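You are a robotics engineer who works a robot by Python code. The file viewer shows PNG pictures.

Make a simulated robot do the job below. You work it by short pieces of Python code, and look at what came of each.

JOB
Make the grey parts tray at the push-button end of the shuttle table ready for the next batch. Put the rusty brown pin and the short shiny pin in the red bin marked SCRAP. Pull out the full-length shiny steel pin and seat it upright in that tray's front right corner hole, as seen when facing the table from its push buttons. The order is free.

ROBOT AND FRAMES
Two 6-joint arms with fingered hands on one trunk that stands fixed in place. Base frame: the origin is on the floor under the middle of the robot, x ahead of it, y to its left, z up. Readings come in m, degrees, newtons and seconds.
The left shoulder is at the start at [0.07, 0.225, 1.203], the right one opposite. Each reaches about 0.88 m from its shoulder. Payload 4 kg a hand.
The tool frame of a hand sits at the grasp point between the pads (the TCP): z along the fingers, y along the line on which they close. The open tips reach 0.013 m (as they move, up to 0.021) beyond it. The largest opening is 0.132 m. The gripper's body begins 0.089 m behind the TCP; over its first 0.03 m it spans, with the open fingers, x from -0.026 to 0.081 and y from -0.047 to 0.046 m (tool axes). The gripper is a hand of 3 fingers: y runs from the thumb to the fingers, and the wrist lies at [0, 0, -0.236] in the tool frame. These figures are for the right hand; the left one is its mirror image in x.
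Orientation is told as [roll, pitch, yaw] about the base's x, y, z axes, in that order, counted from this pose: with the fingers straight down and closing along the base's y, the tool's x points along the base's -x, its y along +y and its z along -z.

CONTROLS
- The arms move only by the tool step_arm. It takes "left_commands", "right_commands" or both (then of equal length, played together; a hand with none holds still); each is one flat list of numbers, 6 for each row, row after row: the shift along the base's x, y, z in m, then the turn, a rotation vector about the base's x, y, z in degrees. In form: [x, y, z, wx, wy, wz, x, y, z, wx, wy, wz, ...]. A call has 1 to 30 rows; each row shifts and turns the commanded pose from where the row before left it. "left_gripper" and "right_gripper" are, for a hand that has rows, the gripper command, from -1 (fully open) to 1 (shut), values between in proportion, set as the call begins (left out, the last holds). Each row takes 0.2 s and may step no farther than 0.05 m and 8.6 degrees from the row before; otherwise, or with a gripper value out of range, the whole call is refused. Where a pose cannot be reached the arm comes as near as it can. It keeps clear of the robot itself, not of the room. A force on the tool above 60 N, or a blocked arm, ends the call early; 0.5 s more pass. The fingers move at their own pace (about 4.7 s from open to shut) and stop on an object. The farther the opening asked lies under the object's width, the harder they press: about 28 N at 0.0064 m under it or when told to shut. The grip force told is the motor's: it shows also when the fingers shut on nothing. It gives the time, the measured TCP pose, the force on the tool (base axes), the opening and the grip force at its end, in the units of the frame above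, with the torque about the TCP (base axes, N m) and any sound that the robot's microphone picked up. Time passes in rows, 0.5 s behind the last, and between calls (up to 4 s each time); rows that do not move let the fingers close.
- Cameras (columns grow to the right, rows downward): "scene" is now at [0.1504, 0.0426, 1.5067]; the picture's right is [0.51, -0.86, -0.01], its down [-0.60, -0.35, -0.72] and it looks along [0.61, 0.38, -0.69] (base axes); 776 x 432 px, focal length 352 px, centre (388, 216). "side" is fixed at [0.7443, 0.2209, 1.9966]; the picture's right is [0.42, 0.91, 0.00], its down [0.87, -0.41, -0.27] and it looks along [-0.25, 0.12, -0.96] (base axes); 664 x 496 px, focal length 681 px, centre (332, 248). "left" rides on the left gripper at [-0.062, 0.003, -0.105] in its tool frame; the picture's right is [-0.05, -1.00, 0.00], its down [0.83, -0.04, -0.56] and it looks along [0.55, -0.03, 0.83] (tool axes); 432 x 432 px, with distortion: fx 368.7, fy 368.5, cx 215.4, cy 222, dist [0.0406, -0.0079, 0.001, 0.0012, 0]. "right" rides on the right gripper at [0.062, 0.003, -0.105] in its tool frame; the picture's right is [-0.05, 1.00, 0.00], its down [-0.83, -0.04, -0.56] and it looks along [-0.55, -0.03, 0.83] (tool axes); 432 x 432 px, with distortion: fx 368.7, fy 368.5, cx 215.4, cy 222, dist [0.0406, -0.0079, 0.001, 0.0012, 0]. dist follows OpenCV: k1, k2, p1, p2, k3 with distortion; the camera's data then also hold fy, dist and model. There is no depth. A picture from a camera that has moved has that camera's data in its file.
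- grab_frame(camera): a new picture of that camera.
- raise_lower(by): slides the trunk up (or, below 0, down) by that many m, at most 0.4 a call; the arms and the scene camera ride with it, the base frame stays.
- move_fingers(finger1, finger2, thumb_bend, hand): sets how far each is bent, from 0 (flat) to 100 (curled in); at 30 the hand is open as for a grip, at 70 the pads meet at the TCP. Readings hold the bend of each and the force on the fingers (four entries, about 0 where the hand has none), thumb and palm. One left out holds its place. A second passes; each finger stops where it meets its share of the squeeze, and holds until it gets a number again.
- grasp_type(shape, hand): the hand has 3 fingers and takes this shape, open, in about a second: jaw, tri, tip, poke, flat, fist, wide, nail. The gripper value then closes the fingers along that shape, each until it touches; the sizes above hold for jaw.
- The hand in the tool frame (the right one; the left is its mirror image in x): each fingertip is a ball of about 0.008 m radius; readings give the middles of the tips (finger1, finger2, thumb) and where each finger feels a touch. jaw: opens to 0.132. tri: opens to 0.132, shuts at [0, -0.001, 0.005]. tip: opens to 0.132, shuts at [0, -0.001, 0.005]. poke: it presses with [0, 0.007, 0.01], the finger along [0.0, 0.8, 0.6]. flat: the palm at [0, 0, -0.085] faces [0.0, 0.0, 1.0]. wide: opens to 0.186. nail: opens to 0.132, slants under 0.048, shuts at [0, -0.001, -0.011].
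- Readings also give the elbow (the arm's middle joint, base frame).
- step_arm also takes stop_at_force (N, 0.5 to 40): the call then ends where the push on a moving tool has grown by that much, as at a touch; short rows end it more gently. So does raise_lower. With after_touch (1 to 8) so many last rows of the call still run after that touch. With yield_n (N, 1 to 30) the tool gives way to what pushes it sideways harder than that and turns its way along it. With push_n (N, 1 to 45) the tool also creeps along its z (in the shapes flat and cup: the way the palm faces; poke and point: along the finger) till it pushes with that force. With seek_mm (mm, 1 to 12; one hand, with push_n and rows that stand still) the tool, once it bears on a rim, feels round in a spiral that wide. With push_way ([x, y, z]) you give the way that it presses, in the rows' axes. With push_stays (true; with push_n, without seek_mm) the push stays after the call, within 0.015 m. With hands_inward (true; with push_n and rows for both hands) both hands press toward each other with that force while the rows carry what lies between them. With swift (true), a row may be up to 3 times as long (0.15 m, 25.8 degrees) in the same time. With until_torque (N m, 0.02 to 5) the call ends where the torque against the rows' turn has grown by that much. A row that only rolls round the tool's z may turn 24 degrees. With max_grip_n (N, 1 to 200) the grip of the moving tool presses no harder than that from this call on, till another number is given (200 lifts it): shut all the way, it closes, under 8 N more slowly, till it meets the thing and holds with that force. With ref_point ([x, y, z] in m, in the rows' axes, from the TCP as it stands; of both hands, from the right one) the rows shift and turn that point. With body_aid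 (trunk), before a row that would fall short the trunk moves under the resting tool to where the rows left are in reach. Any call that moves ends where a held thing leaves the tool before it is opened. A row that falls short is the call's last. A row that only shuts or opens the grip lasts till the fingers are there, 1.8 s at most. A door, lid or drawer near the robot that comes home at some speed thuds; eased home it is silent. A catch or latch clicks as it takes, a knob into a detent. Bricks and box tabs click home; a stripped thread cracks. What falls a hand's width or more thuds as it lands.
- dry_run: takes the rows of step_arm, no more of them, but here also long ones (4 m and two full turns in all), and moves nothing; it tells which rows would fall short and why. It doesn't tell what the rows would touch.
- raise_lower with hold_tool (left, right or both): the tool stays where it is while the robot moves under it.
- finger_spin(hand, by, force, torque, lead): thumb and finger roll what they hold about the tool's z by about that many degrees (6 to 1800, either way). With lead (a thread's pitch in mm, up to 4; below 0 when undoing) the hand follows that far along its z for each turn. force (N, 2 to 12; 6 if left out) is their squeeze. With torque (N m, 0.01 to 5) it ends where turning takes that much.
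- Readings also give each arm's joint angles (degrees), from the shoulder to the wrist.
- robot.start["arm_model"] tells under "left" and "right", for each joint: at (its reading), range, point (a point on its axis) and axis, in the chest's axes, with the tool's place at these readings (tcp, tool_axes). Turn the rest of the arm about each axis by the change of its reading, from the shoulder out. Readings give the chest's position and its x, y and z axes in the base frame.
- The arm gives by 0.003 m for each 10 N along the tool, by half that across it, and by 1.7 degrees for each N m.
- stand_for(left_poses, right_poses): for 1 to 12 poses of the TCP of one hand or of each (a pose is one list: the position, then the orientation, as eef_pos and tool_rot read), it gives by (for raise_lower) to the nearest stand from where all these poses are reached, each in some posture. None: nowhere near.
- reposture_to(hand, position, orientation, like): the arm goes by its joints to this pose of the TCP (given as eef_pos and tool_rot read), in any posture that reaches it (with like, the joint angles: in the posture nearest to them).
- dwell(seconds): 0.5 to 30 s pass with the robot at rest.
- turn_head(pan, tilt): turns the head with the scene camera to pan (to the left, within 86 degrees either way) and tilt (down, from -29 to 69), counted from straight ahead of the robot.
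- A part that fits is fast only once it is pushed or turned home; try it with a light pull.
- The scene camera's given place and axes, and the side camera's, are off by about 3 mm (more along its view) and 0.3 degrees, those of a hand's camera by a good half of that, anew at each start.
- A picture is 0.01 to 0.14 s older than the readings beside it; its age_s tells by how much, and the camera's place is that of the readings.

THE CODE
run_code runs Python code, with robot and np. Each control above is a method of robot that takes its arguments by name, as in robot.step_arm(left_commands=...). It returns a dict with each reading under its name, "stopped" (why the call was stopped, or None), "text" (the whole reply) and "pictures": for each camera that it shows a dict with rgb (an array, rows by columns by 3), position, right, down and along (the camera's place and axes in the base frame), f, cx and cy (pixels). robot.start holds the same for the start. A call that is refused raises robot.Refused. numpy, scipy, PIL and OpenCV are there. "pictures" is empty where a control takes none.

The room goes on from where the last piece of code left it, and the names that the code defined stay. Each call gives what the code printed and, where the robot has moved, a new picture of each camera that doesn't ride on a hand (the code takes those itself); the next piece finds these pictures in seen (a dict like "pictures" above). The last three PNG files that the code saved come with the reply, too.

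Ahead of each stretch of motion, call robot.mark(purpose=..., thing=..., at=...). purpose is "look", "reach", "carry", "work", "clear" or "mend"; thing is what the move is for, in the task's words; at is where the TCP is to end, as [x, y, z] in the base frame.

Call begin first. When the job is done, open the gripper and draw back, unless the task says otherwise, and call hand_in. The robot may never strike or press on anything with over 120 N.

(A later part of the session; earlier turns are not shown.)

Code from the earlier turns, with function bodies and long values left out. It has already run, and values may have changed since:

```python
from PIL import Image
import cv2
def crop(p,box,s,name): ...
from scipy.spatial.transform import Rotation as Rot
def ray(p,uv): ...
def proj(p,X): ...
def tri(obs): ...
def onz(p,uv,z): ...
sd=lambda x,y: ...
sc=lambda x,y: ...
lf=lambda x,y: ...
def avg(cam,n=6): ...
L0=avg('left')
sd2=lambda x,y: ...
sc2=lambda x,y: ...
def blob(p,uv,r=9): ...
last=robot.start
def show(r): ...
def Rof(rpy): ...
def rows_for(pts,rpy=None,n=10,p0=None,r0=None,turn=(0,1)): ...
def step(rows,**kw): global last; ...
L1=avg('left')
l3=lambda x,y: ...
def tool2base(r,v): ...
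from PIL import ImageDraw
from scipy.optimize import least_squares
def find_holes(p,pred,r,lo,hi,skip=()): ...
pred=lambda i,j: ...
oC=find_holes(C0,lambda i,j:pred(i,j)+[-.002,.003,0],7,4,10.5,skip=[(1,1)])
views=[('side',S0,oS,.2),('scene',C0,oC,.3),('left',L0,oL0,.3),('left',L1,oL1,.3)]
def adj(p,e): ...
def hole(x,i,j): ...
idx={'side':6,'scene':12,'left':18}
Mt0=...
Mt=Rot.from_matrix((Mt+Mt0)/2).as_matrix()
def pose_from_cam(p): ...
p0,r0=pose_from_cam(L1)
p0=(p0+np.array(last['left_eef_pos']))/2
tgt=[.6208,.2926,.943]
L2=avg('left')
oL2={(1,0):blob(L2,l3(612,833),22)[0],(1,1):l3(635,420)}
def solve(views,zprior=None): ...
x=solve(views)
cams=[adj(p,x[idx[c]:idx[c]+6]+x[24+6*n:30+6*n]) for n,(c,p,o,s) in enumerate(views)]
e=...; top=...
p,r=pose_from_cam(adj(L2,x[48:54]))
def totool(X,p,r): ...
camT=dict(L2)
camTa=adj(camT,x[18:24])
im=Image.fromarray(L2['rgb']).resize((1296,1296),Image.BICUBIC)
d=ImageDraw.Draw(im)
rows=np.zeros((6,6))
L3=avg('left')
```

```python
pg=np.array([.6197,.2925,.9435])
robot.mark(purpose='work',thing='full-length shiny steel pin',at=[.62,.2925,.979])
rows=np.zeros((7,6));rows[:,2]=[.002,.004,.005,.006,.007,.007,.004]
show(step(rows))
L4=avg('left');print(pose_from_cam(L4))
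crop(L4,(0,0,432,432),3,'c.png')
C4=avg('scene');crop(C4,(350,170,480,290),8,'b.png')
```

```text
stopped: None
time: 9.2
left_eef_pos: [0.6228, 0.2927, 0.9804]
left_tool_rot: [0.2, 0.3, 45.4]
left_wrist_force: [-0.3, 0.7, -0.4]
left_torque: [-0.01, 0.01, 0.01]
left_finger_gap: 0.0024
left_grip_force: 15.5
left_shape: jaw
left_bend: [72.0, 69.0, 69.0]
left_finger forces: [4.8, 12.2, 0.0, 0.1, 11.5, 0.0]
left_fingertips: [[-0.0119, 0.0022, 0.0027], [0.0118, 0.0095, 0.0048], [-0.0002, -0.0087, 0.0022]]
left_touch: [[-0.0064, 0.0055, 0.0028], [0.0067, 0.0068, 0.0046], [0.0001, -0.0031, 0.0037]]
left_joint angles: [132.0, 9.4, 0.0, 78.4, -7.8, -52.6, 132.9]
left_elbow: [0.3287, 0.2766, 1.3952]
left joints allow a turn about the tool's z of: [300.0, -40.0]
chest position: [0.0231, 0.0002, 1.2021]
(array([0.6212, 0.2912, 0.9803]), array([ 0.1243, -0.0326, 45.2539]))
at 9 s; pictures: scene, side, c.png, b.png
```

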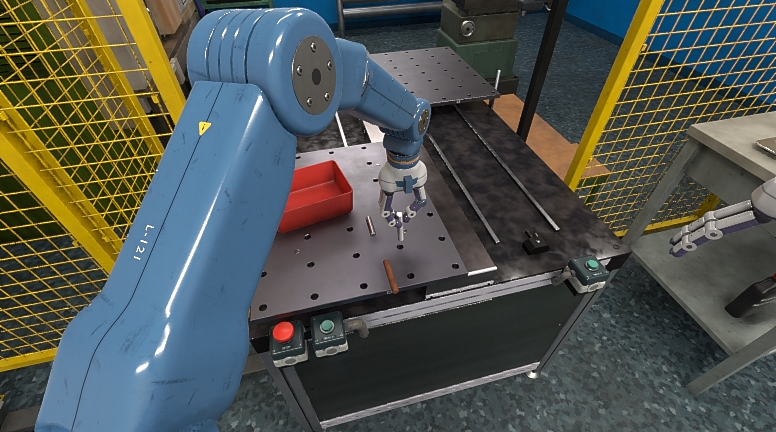

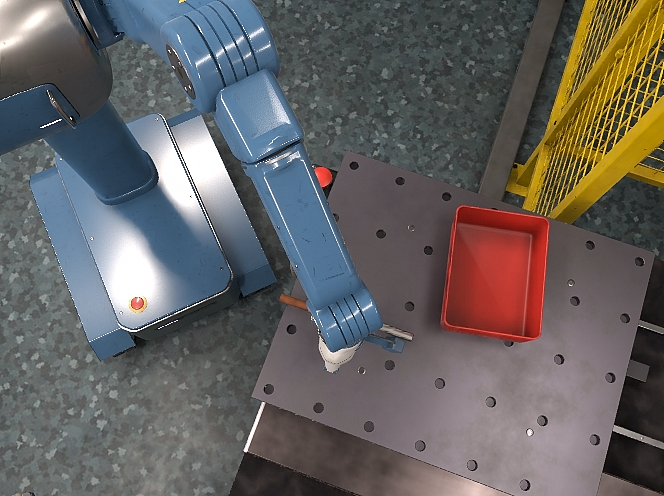

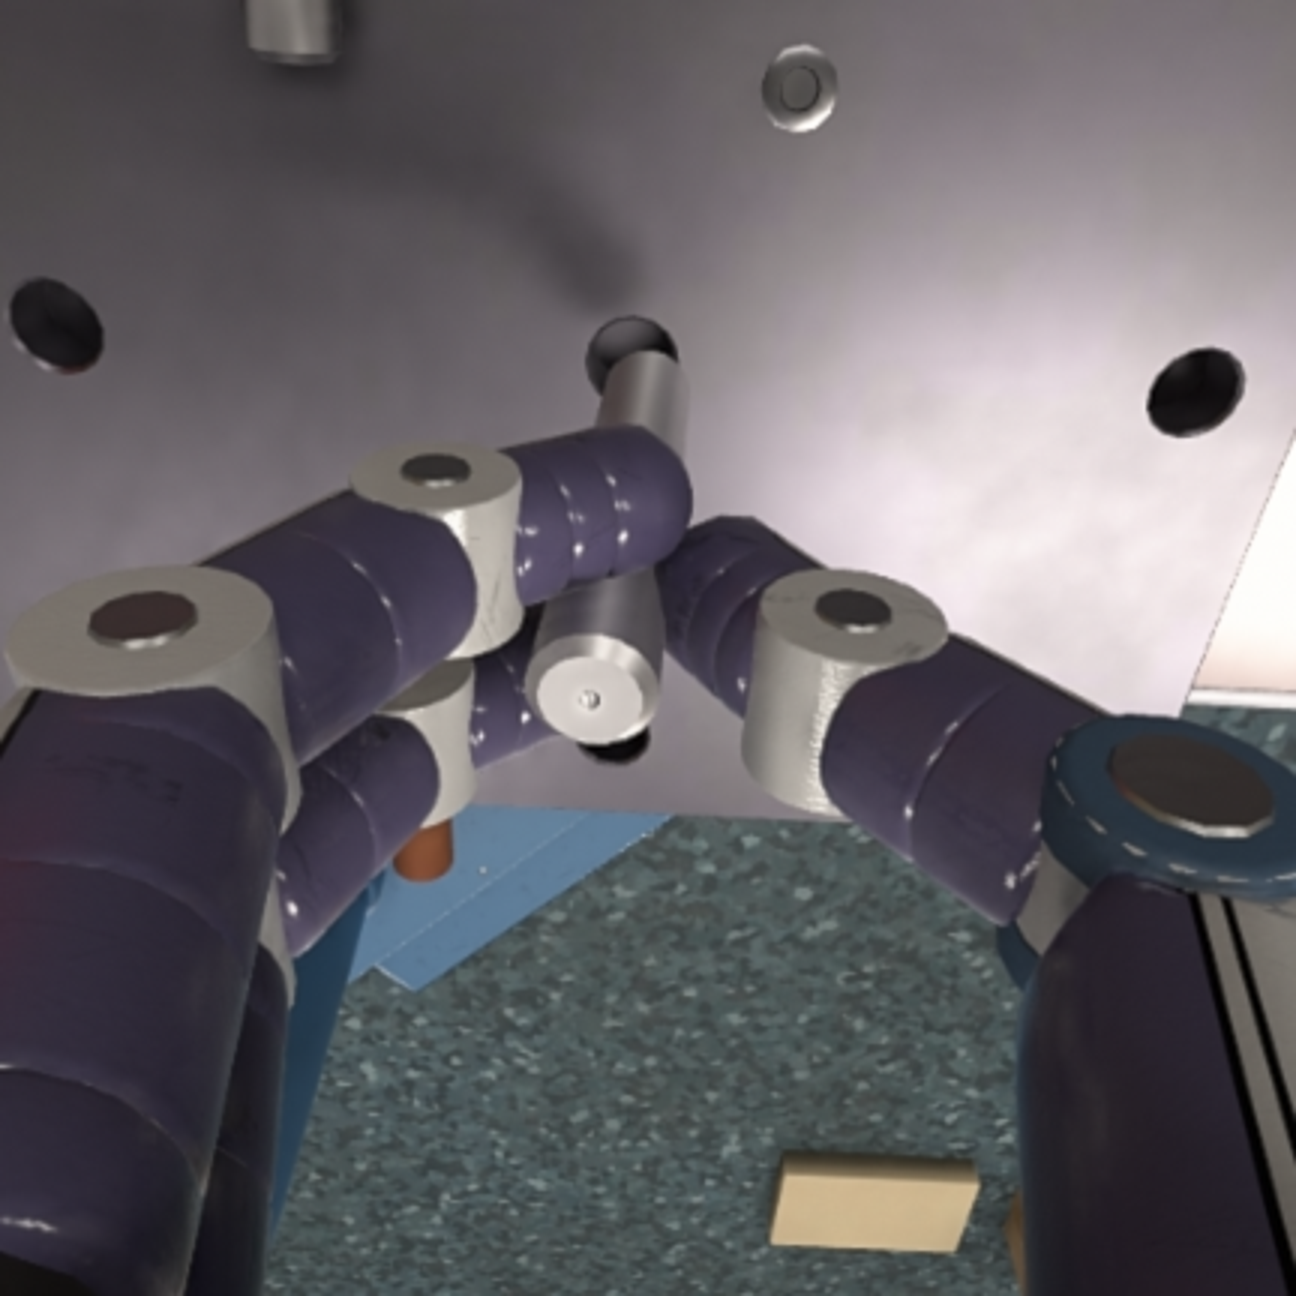

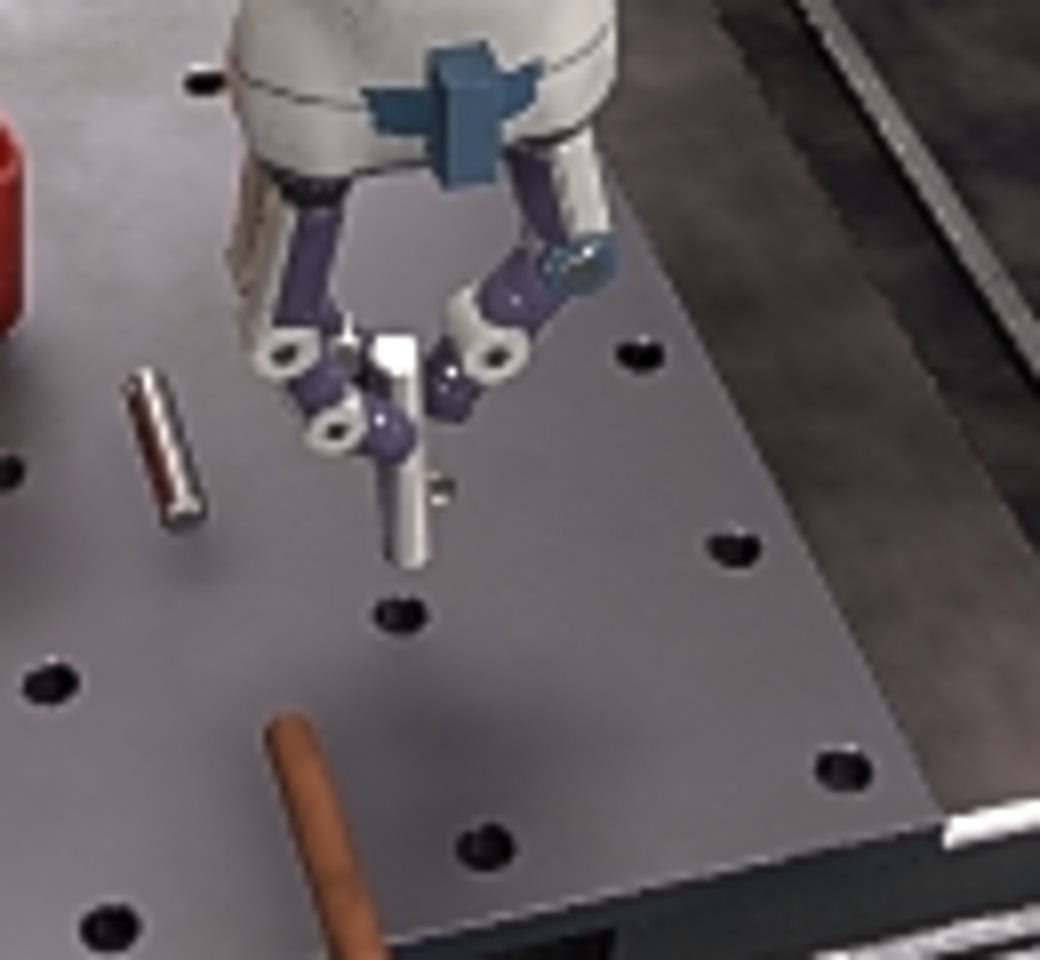

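```python
oL4={(2,1):blob(L4,l3(57,325),18)[0],(0,1):blob(L4,l3(1195,392),22)[0]}
views.append(('left',L4,oL4,.4))
oC[(1,1)]=blob(C4,(350+400/8-.5,170+615/8-.5),5)[0]
x=solve(views)
def getcams(): return [adj(p,x[idx[c]:idx[c]+6]+x[24+6*n:30+6*n]) for n,(c,p,o,s) in enumerate(views)]
cams=getcams()
zt=x[2]
print('dia',np.linalg.norm(onz(cams[4],l3(559,662),top[2]-.0013)-onz(cams[4],l3(693,668),top[2]-.0013)))
print('rust ends',onz(cams[2],lf(289,64),zt+.007),onz(cams[2],lf(399,190),zt+.007))
crop(L4,(160,95,250,260),8,'a.png')
crop(C4,(385,205,420,255),24,'b.png')
crop(L2,(160,95,250,260),8,'c.png')
```

```text
tray [ 0.6308  0.1619  0.8908 44.9142  0.102   0.0846] [0.0014 0.0013 0.0028 0.1514 0.0004 0.0003]
[[ 0.0002  0.0001 -0.001  -0.0873  0.0126  0.0611]
 [ 0.0028  0.0015  0.0001 -0.2367  0.0783  0.1133]
 [-0.0003 -0.0005 -0.0033  0.219  -0.1573 -0.0606]
 [ 0.      0.     -0.     -0.0094  0.0014  0.0067]
 [ 0.0001  0.0001  0.     -0.0211  0.0084  0.0119]
 [ 0.0001 -0.0001  0.0002  0.0121  0.0154  0.0264]
 [-0.0001  0.0009 -0.0003 -0.0126 -0.0383 -0.0479]
 [ 0.0005 -0.0002  0.0002  0.0232  0.0183  0.0187]
 [-0.0006 -0.0003 -0.0002  0.0273 -0.0427 -0.0221]]
rms 0.41994654048459845 2.2267291055048117
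dia 0.013666288453850201
rust ends [0.5603 0.2983 0.8978] [0.5023 0.2417 0.8978]
at 9 s; pictures: a.png, b.png, c.png
```

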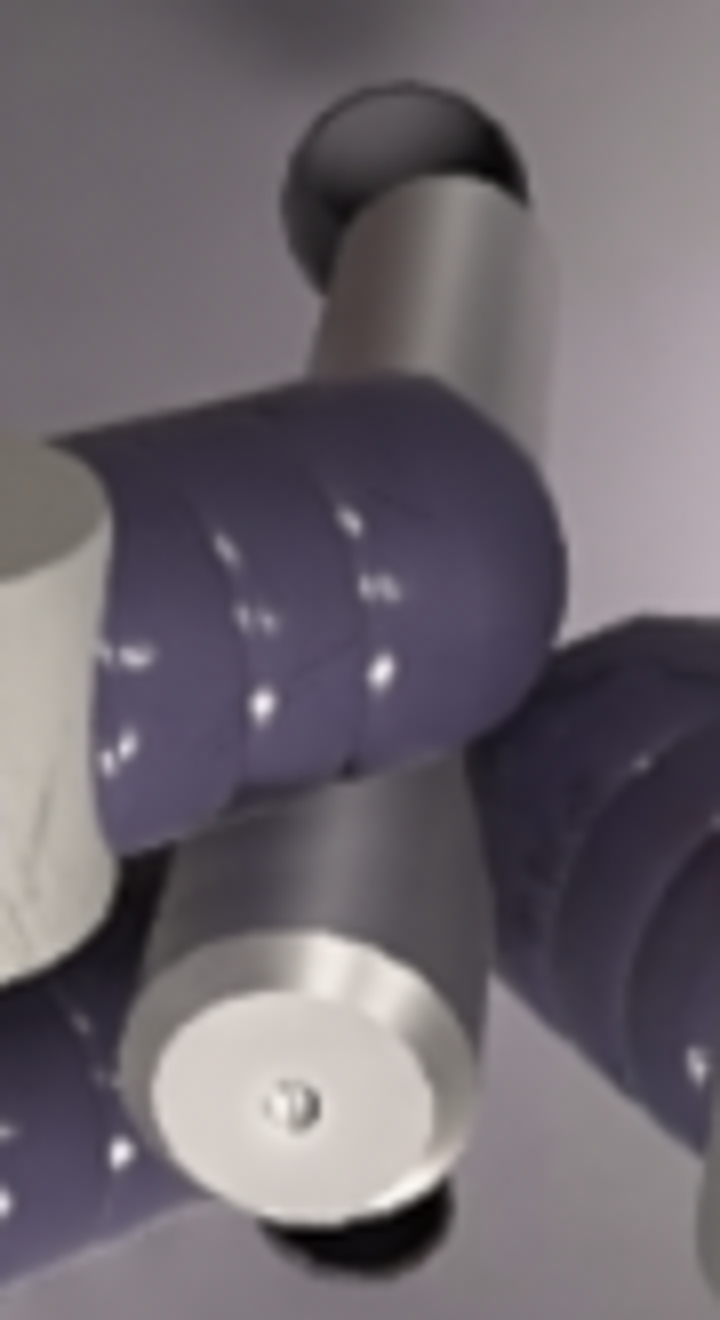

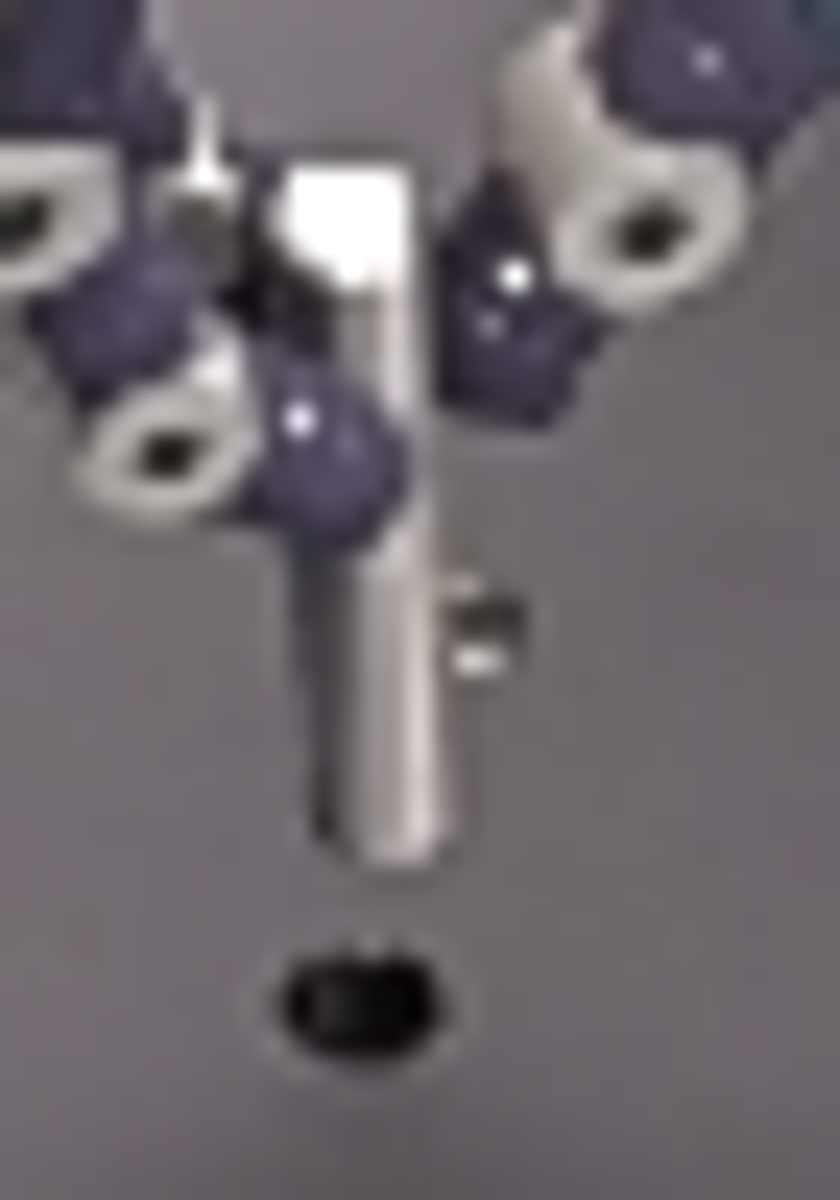

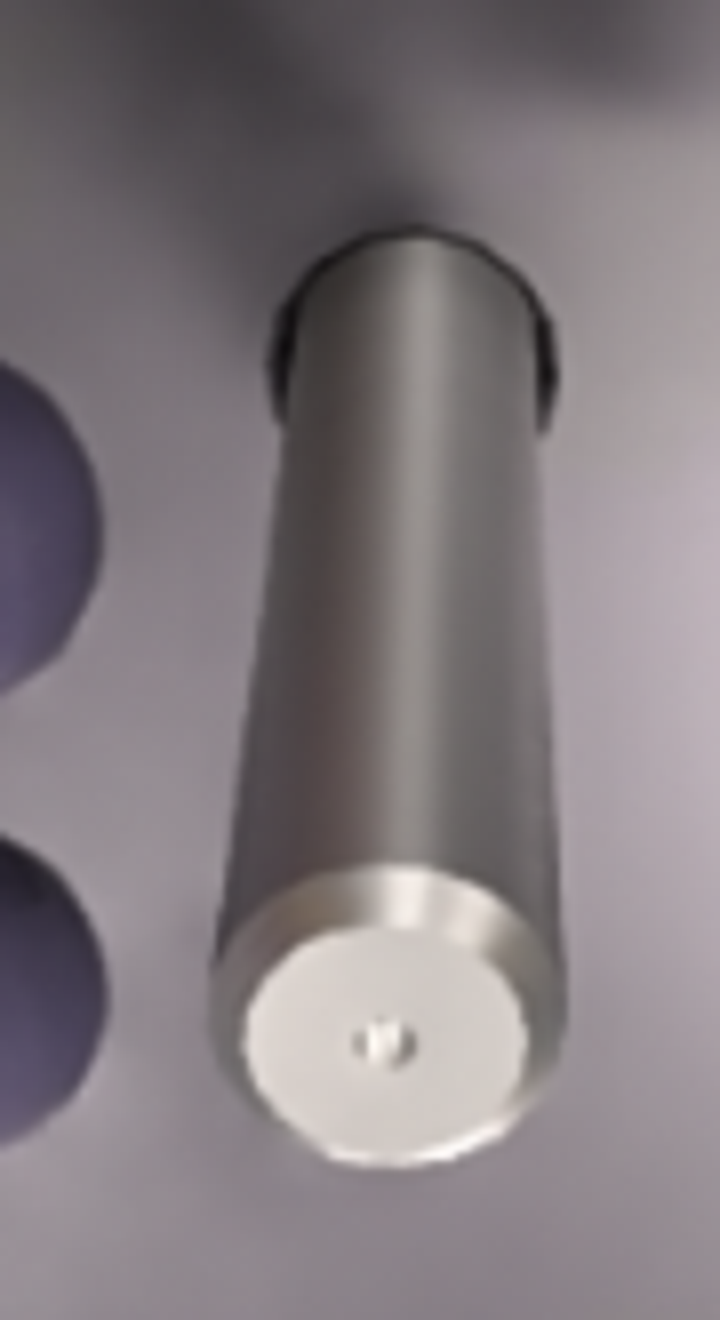

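```python
c8=lambda x,y:(160+x/8-.5,95+y/8-.5)
c24=lambda x,y:(385+x/24-.5,205+y/24-.5)
rp=.00685
def circ(c,a,r,n=180):
    a=a/np.linalg.norm(a);u=np.cross(a,[1,0,0]);u/=np.linalg.norm(u);v=np.cross(a,u)
    t=np.linspace(0,2*np.pi,n,endpoint=False);return c+r*(np.cos(t)[:,None]*u+np.sin(t)[:,None]*v)
def projm(p,X):
    c=(np.array(X)-p['position'])@np.stack([p['right'],p['down'],p['along']],1)
    K=np.array([[p['f'],0,p['cx']],[0,p.get('fy',p['f']),p['cy']],[0,0,1]])
    return cv2.projectPoints(c,np.zeros(3),np.zeros(3),K,np.array(p.get('dist',np.zeros(5))))[0][:,0]
def dpoly(poly,uv): return cv2.pointPolygonTest((poly*50).astype(np.float32),(float(uv[0]*50),float(uv[1]*50)),True)/50
Lc=cams[5];Cc=cams[1]
def res(q):
    Tp,B=q[:3]/1000,q[3:]/1000;a=(Tp-B)/np.linalg.norm(Tp-B)
    r=list((proj(Lc,Tp)-c8(292,1104))/.3)+list((proj(Cc,Tp)-c24(338,222))/.4)+list((proj(Cc,B+.0018*a)-c24(378,812))/.4)
    pb=projm(Lc,circ(B+.0018*a,a,rp))
    r+=[dpoly(pb,c8(*u))/.4 for u in [(345,240),(380,197),(450,175),(510,192),(545,230),(558,280)]]
    pt=projm(Lc,circ(Tp-.0018*a,a,rp))
    r+=[dpoly(pt,c8(*u))/.5 for u in [(120,1070),(315,930),(477,1095)]]
    return np.array(r)
s=least_squares(res,np.array([618,295,996,622,291,915.]),diff_step=1e-4)
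Tp,B=s.x[:3]/1000,s.x[3:]/1000;a=(Tp-B)/np.linalg.norm(Tp-B)
print(Tp,B,np.linalg.norm(Tp-B),a,np.degrees(np.arccos(a[2])),s.fun)
p,r=pose_from_cam(adj(L4,x[54:60]));print(p,r)
Tt,Bt=totool(Tp,p,r),totool(B,p,r);print(Tt,Bt)
print(hole(x,1,1),hole(x,0,0))
```

```text
[0.6167 0.2958 0.9967] [0.6227 0.2942 0.9129] 0.08399546988031813 [-0.072   0.019   0.9972] 4.26997695556659 [ 0.0822  0.0298  0.828  -0.4336  0.3655  0.206   0.3926  0.4389 -0.0044
 -0.6036 -0.0427  0.9113 -0.3432 -0.0185 -0.633 ]
[0.6209 0.2921 0.9802] [ 0.1735 -0.0573 45.2484]
[ 0.0003  0.0057 -0.0165] [-0.0028  0.      0.0673]
[0.6188 0.2939 0.8908] [0.6308 0.1619 0.8908]
at 9 s; pictures: none, as the robot has not moved
```

```python
def upright(a):
    ax=np.cross(a,[0,0,1]);return Rot.from_rotvec(ax/np.linalg.norm(ax)*np.arccos(a[2]))
Rn=upright(a)*Rof(r);rn=Rn.as_euler('xyz',degrees=True)
H=hole(x,0,0)
tgt=H+[0,0,.007]-Rn.apply(Bt*[-1,1,-1]);print(rn,tgt)
rows,X=rows_for([[tgt[0],tgt[1]+.01,.982],tgt],rn,n=10,p0=p,r0=r)
robot.mark(purpose='carry',thing='full-length shiny steel pin',at=[float(v) for v in tgt-[0,0,.021]])
show(step(rows))
L5=avg('left');print(pose_from_cam(L5))
C5=avg('scene')
crop(L5,(0,0,432,432),3,'a.png')
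crop(C5,(440,228,475,278),24,'b.png')
crop(L5,(160,95,250,260),8,'c.png')
```

```text
[ 3.8745  2.0738 45.3135] [0.6339 0.1585 0.965 ]
stopped: None
time: 12.1
left_eef_pos: [0.6335, 0.1595, 0.9624]
left_tool_rot: [3.4, 2.1, 45.4]
left_wrist_force: [0.1, -0.7, -1.0]
left_torque: [-0.01, 0.03, 0.04]
left_finger_gap: 0.0023
left_grip_force: 15.4
left_shape: jaw
left_bend: [72.0, 69.0, 69.0]
left_finger forces: [4.7, 12.9, 0.1, 0.1, 11.7, 0.0]
left_fingertips: [[-0.0129, 0.0041, 0.0037], [0.0118, 0.0095, 0.0048], [-0.0002, -0.0087, 0.0022]]
left_touch: [[-0.0062, 0.0047, 0.0032], [0.007, 0.0063, 0.0046], [-0.0005, -0.0024, 0.0041]]
left_joint angles: [125.4, -8.6, 0.0, 69.1, 5.2, -59.0, 139.5]
left_elbow: [0.3446, 0.1778, 1.3601]
left joints allow a turn about the tool's z of: [310.0, -30.0]
chest position: [0.0232, 0.0001, 1.2021]
(array([0.6339, 0.1578, 0.9618]), array([ 3.3778,  1.9285, 45.4291]))
at 12 s; pictures: scene, side, a.png, b.png, c.png
```

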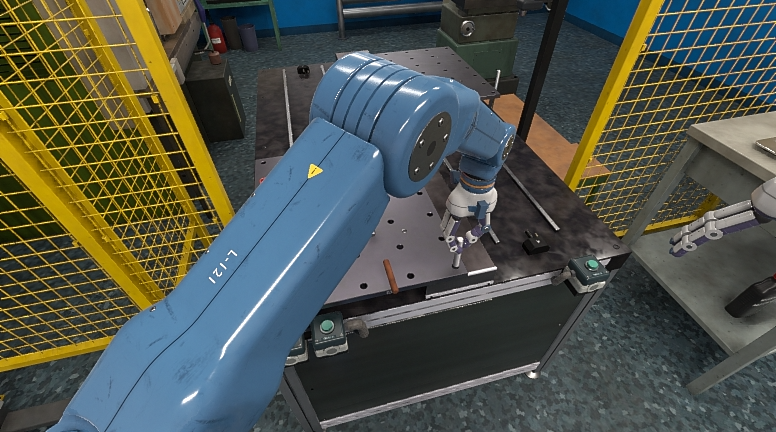

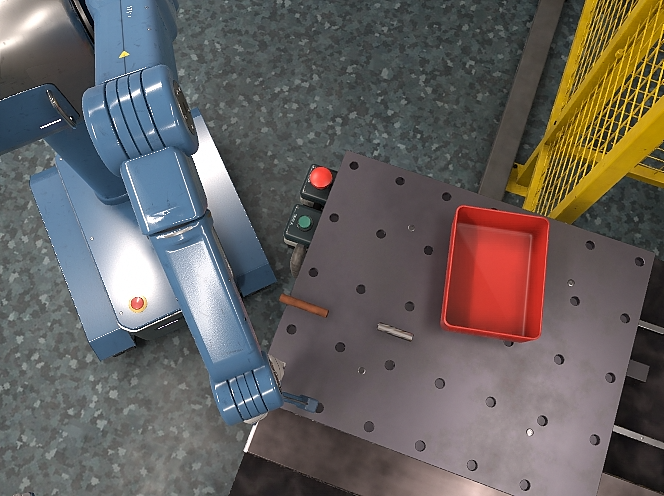

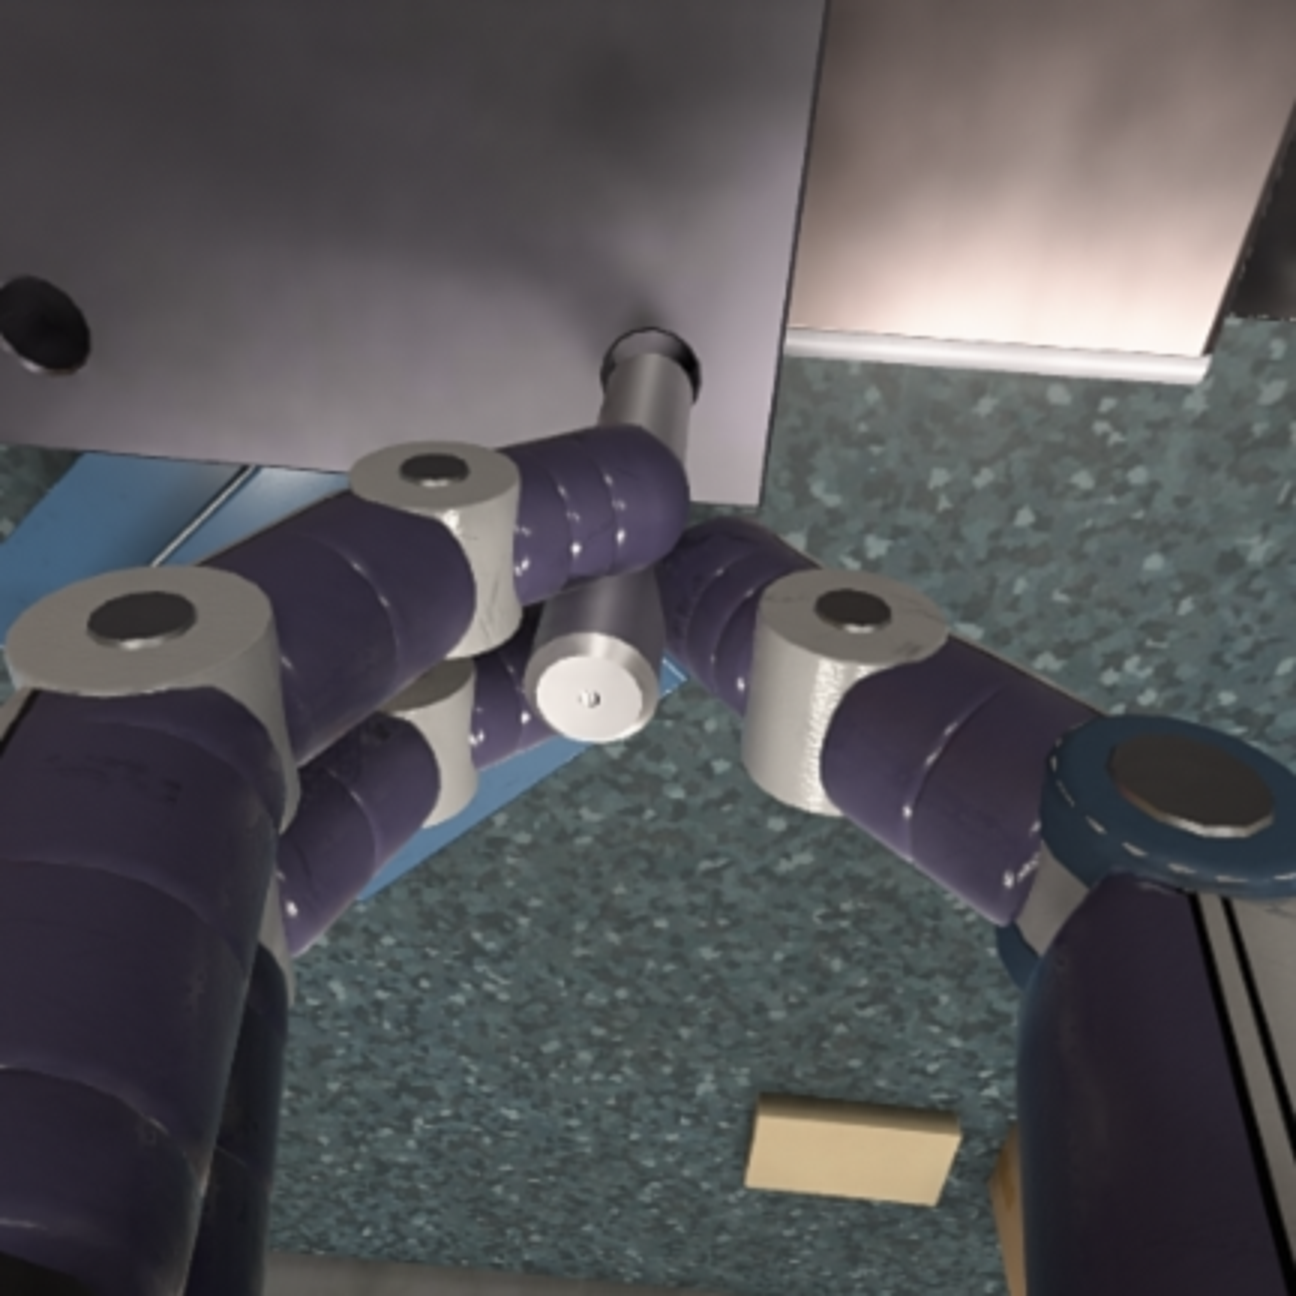

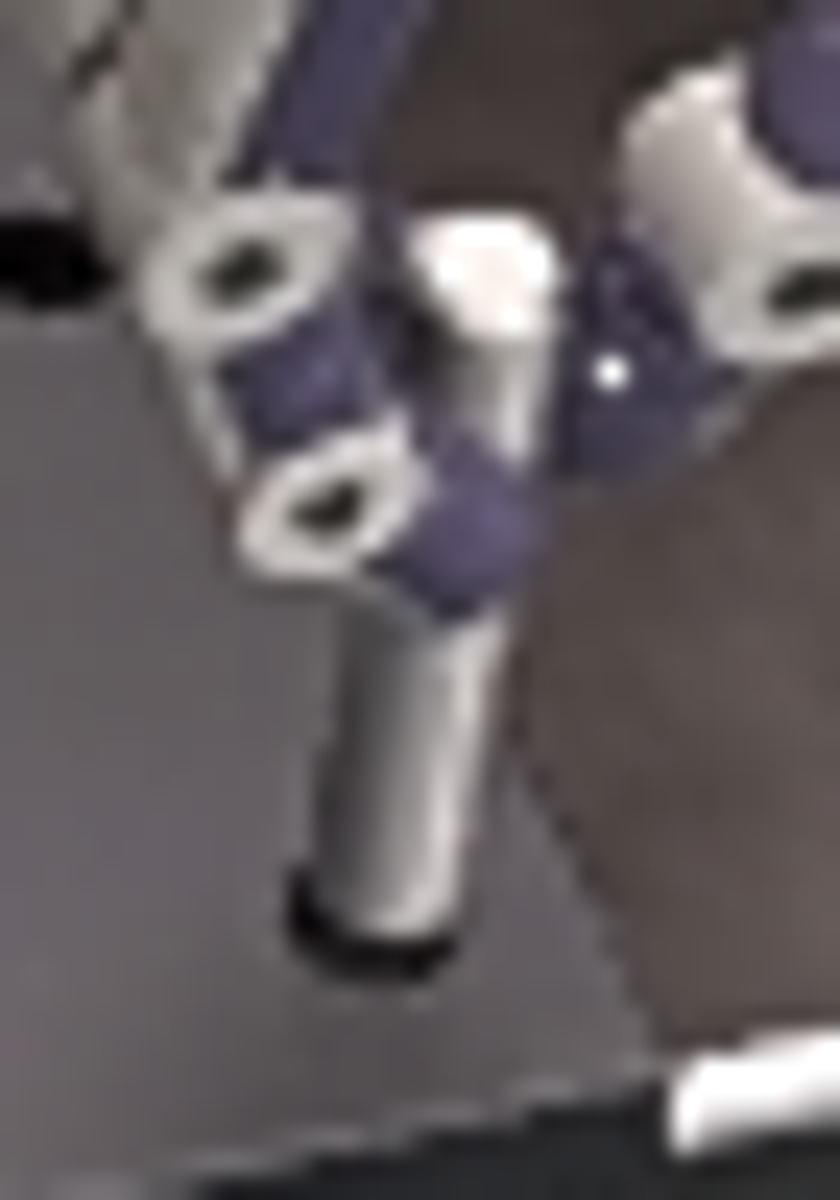

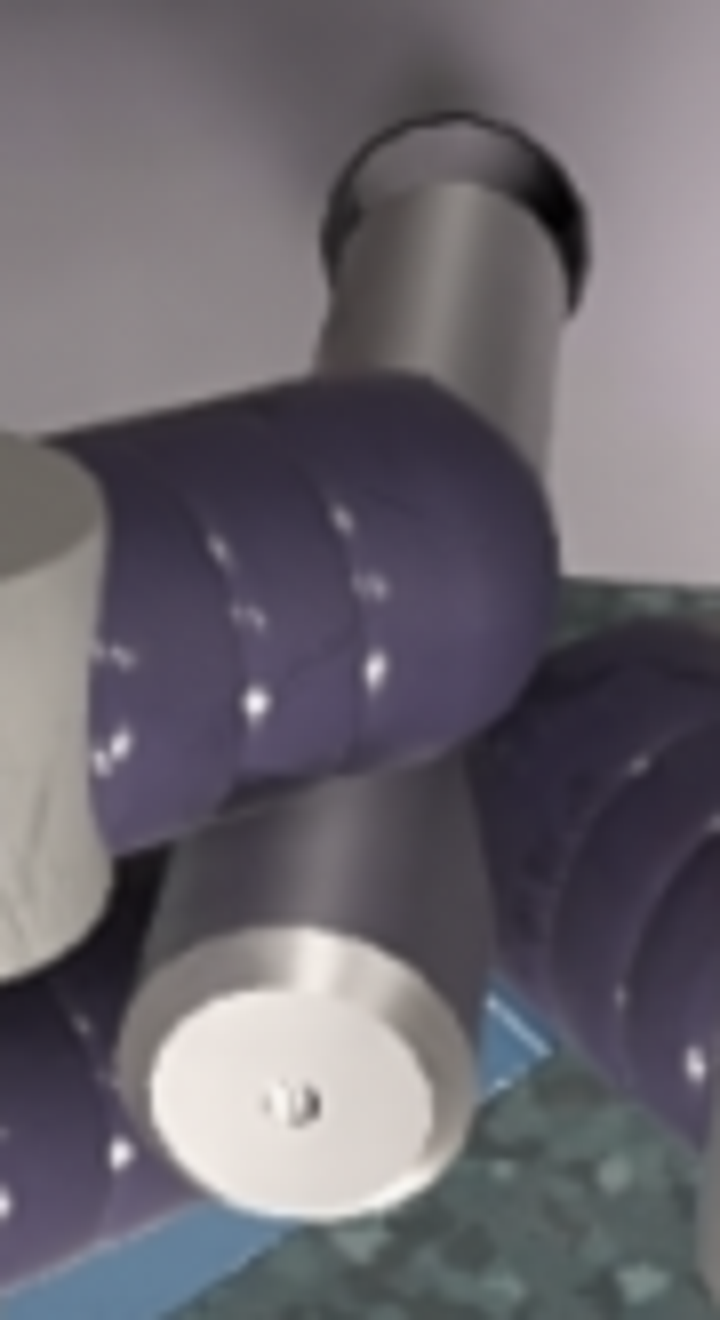

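```python
Lc=adj(L5,x[18:24])
def fitc(cam,pts,z,r0,free=False):
    def f(q):
        pb=projm(cam,circ(np.array([q[0]/1000,q[1]/1000,z]),np.array([0,0,1.]),q[2]/1000 if free else r0))
        return [dpoly(pb,u) for u in pts]+[(q[2]-r0*1000)*.01]
    s=least_squares(f,[H[0]*1000,H[1]*1000,r0*1000],diff_step=1e-4);return s.x,np.round(s.fun,2)
hp=[c8(*u) for u in [(322,240),(345,168),(400,122),(460,112),(530,138),(577,195),(591,255),(575,315)]]
print('hole',fitc(Lc,hp,x[2],.0083,True))
p,r=pose_from_cam(L5)
Bn=p+Rof(r).apply(Bt*[-1,1,-1]);print('B pred',Bn)
print('pin',fitc(Lc,[c8(*u) for u in [(345,245),(380,205),(450,181),(515,200),(550,240),(563,290)]],Bn[2]+.0018,rp))
cc=lambda a,b:(440+a/24-.5,228+b/24-.5)
print('scene hole',(proj(cams[1],H)+.5-[440,228])*24,(oC[(0,0)]+.5-[440,228])*24,'centred pin would be',(proj(cams[1],[H[0],H[1],Bn[2]+.0018])+.5-[440,228])*24)
```

```text
hole (array([631.6689, 161.0458,   8.408 ]), array([ 0.2 ,  0.05, -0.25, -0.21,  0.15,  0.34,  0.01, -0.29,  0.  ]))
B pred [0.6314 0.161  0.8946]
pin (array([631.306 , 160.5904,   6.85  ]), array([-0.17,  0.2 ,  0.04, -0.16, -0.  ,  0.06,  0.  ]))
scene hole [371.4999 923.1436] [371.884  923.1057] centred pin would be [379.0037 885.1888]
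at 12 s; pictures: none, as the robot has not moved
```

```python
robot.mark(purpose='work',thing='full-length shiny steel pin',at=[.634,.158,.943])
dz=[.003,.004,.004,.003,.002,.0015,.001,.001,.001,.001,.001]
rows=np.zeros((len(dz),6));rows[:,2]=-np.array(dz);rows[0,:2]=[.0004,.0004]
show(step(rows,stop_at_force=4))
L6=avg('left');print(pose_from_cam(L6))
C6=avg('scene')
crop(C6,(440,228,475,278),24,'b.png')
crop(L6,(160,95,250,260),8,'c.png')
```

```text
stopped: stopped in row 11 (left hand): the force on the tool changed by as much as was asked; the commanded pose now lies on the row's line, as far along as the tool got
time: 15.1
left_eef_pos: [0.6339, 0.1597, 0.9402]
left_tool_rot: [3.4, 2.3, 45.5]
left_wrist_force: [-0.3, 0.4, 1.1]
left_torque: [0.0, 0.03, 0.04]
left_finger_gap: 0.0021
left_grip_force: 14.7
left_shape: jaw
left_bend: [73.0, 68.0, 69.0]
left_finger forces: [4.8, 11.8, 0.0, 0.0, 11.0, 0.0]
left_fingertips: [[-0.0117, 0.0019, 0.0024], [0.0128, 0.0115, 0.0059], [-0.0003, -0.0079, 0.0026]]
left_touch: [[-0.0059, 0.0036, 0.0008], [0.0067, 0.0083, 0.0051], [-0.0004, -0.0014, 0.0032]]
left_joint angles: [123.1, -8.5, 0.0, 68.6, 4.9, -57.2, 139.6]
left_elbow: [0.3584, 0.1745, 1.3543]
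left joints allow a turn about the tool's z of: [310.0, -30.0]
chest position: [0.0228, 0.0001, 1.202]
stopped in row 11 (left hand): the force on the tool changed by as much as was asked; the commanded pose now lies on the row's line, as far along as the tool got
(array([0.6334, 0.1591, 0.9428]), array([ 3.331 ,  2.1111, 45.2544]))
at 15 s; pictures: scene, side, b.png, c.png
```

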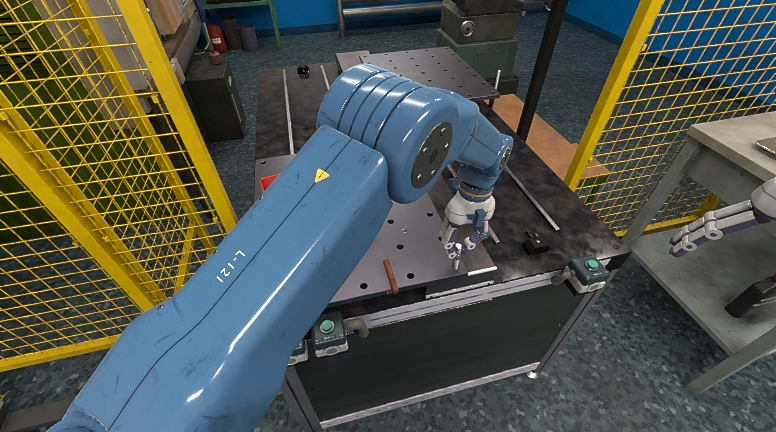

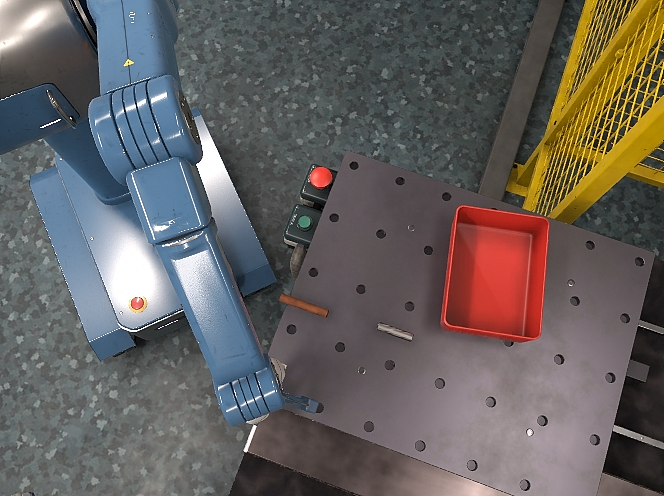

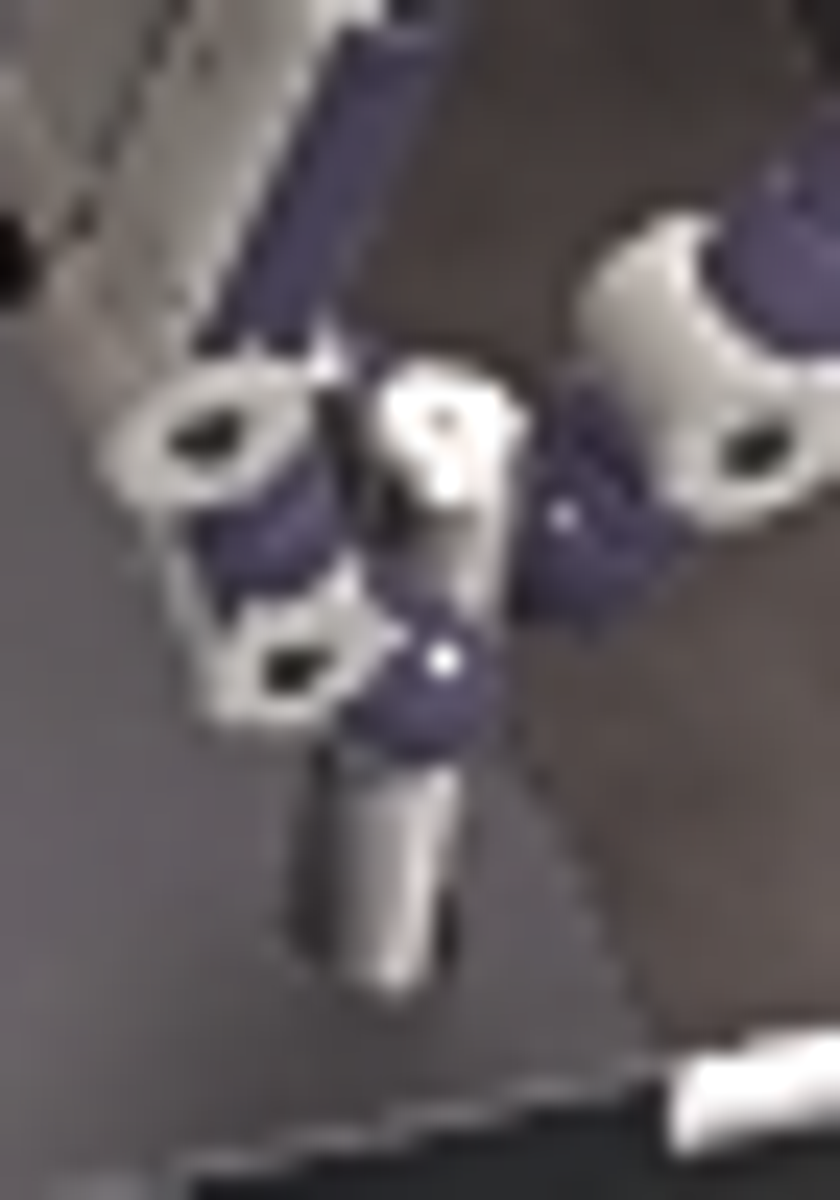

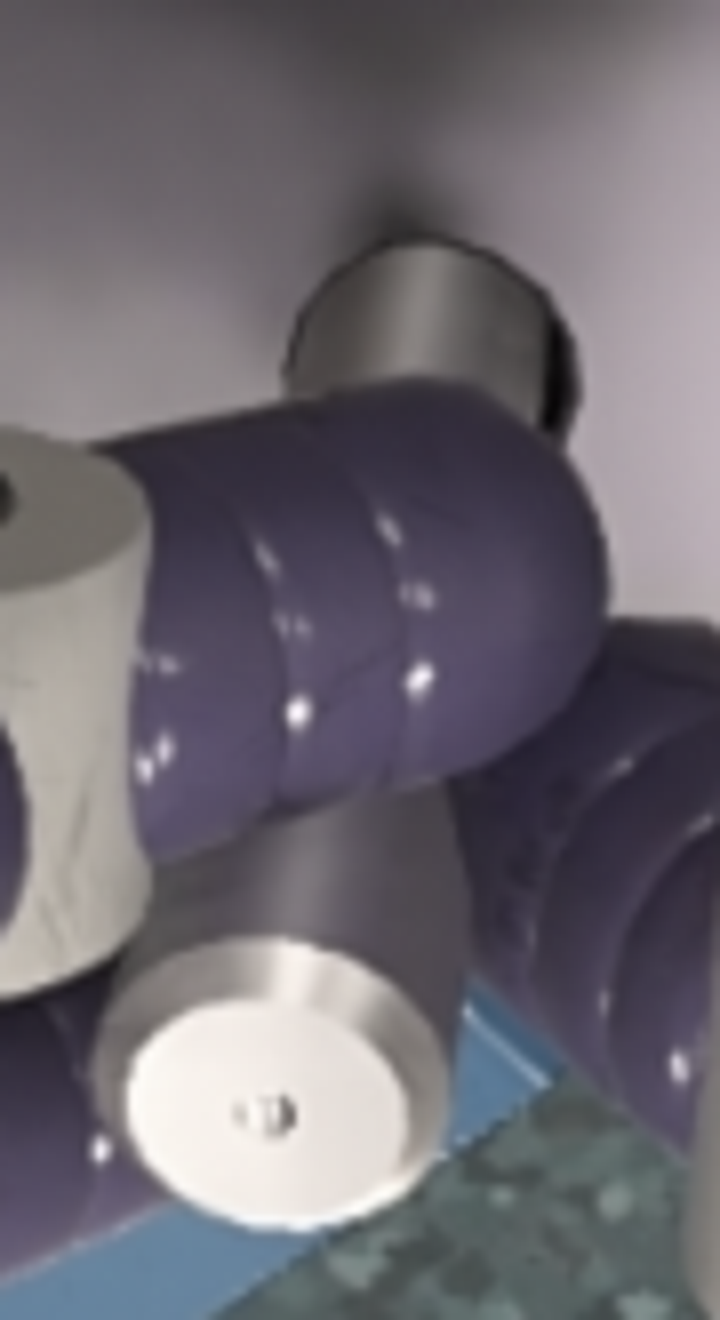

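```python
robot.mark(purpose='clear',thing='full-length shiny steel pin',at=[.634,.159,.942])
r=step(np.zeros((1,6)),left_gripper=0.2);print(r['left_finger_gap'],r['left_finger forces'],r['time'])
if r['left_finger_gap']>.04:
    last=robot.grasp_type(shape='nail',hand='left')
show(last)
L7=avg('left');print(pose_from_cam(L7))
C7=avg('scene');S7=avg('side')
crop(C7,(440,228,475,278),24,'b.png')
crop(L7,(0,0,432,432),3,'c.png')
crop(S7,(270,280,430,360),8,'a.png')
```

```text
0.0531 [0.0, 0.0, 0.0, 0.0, 0.0, 0.0] 16.6
stopped: None
time: 17.6
left_eef_pos: [0.6343, 0.1589, 0.9419]
left_tool_rot: [3.4, 2.1, 45.4]
left_wrist_force: [-0.3, -0.5, 0.4]
left_torque: [-0.01, -0.02, 0.0]
left_finger_gap: 0.1307
left_grip_force: 0.0
left_shape: nail
left_bend: [31.0, 31.0, 32.0]
left_finger forces: [0.0, 0.1, 0.0, 0.0, 0.0, 0.0]
left_fingertips: [[-0.0119, 0.0722, 0.0045], [0.0127, 0.0727, 0.0055], [0.0003, -0.0737, 0.0042]]
left_joint angles: [123.1, -8.5, 0.0, 68.7, 4.9, -57.1, 139.6]
left_elbow: [0.3584, 0.1745, 1.3543]
chest position: [0.023, 0.0002, 1.2021]
(array([0.6336, 0.1592, 0.9423]), array([ 3.3059,  2.08  , 45.2487]))
at 18 s; pictures: scene, side, b.png, c.png, a.png
```

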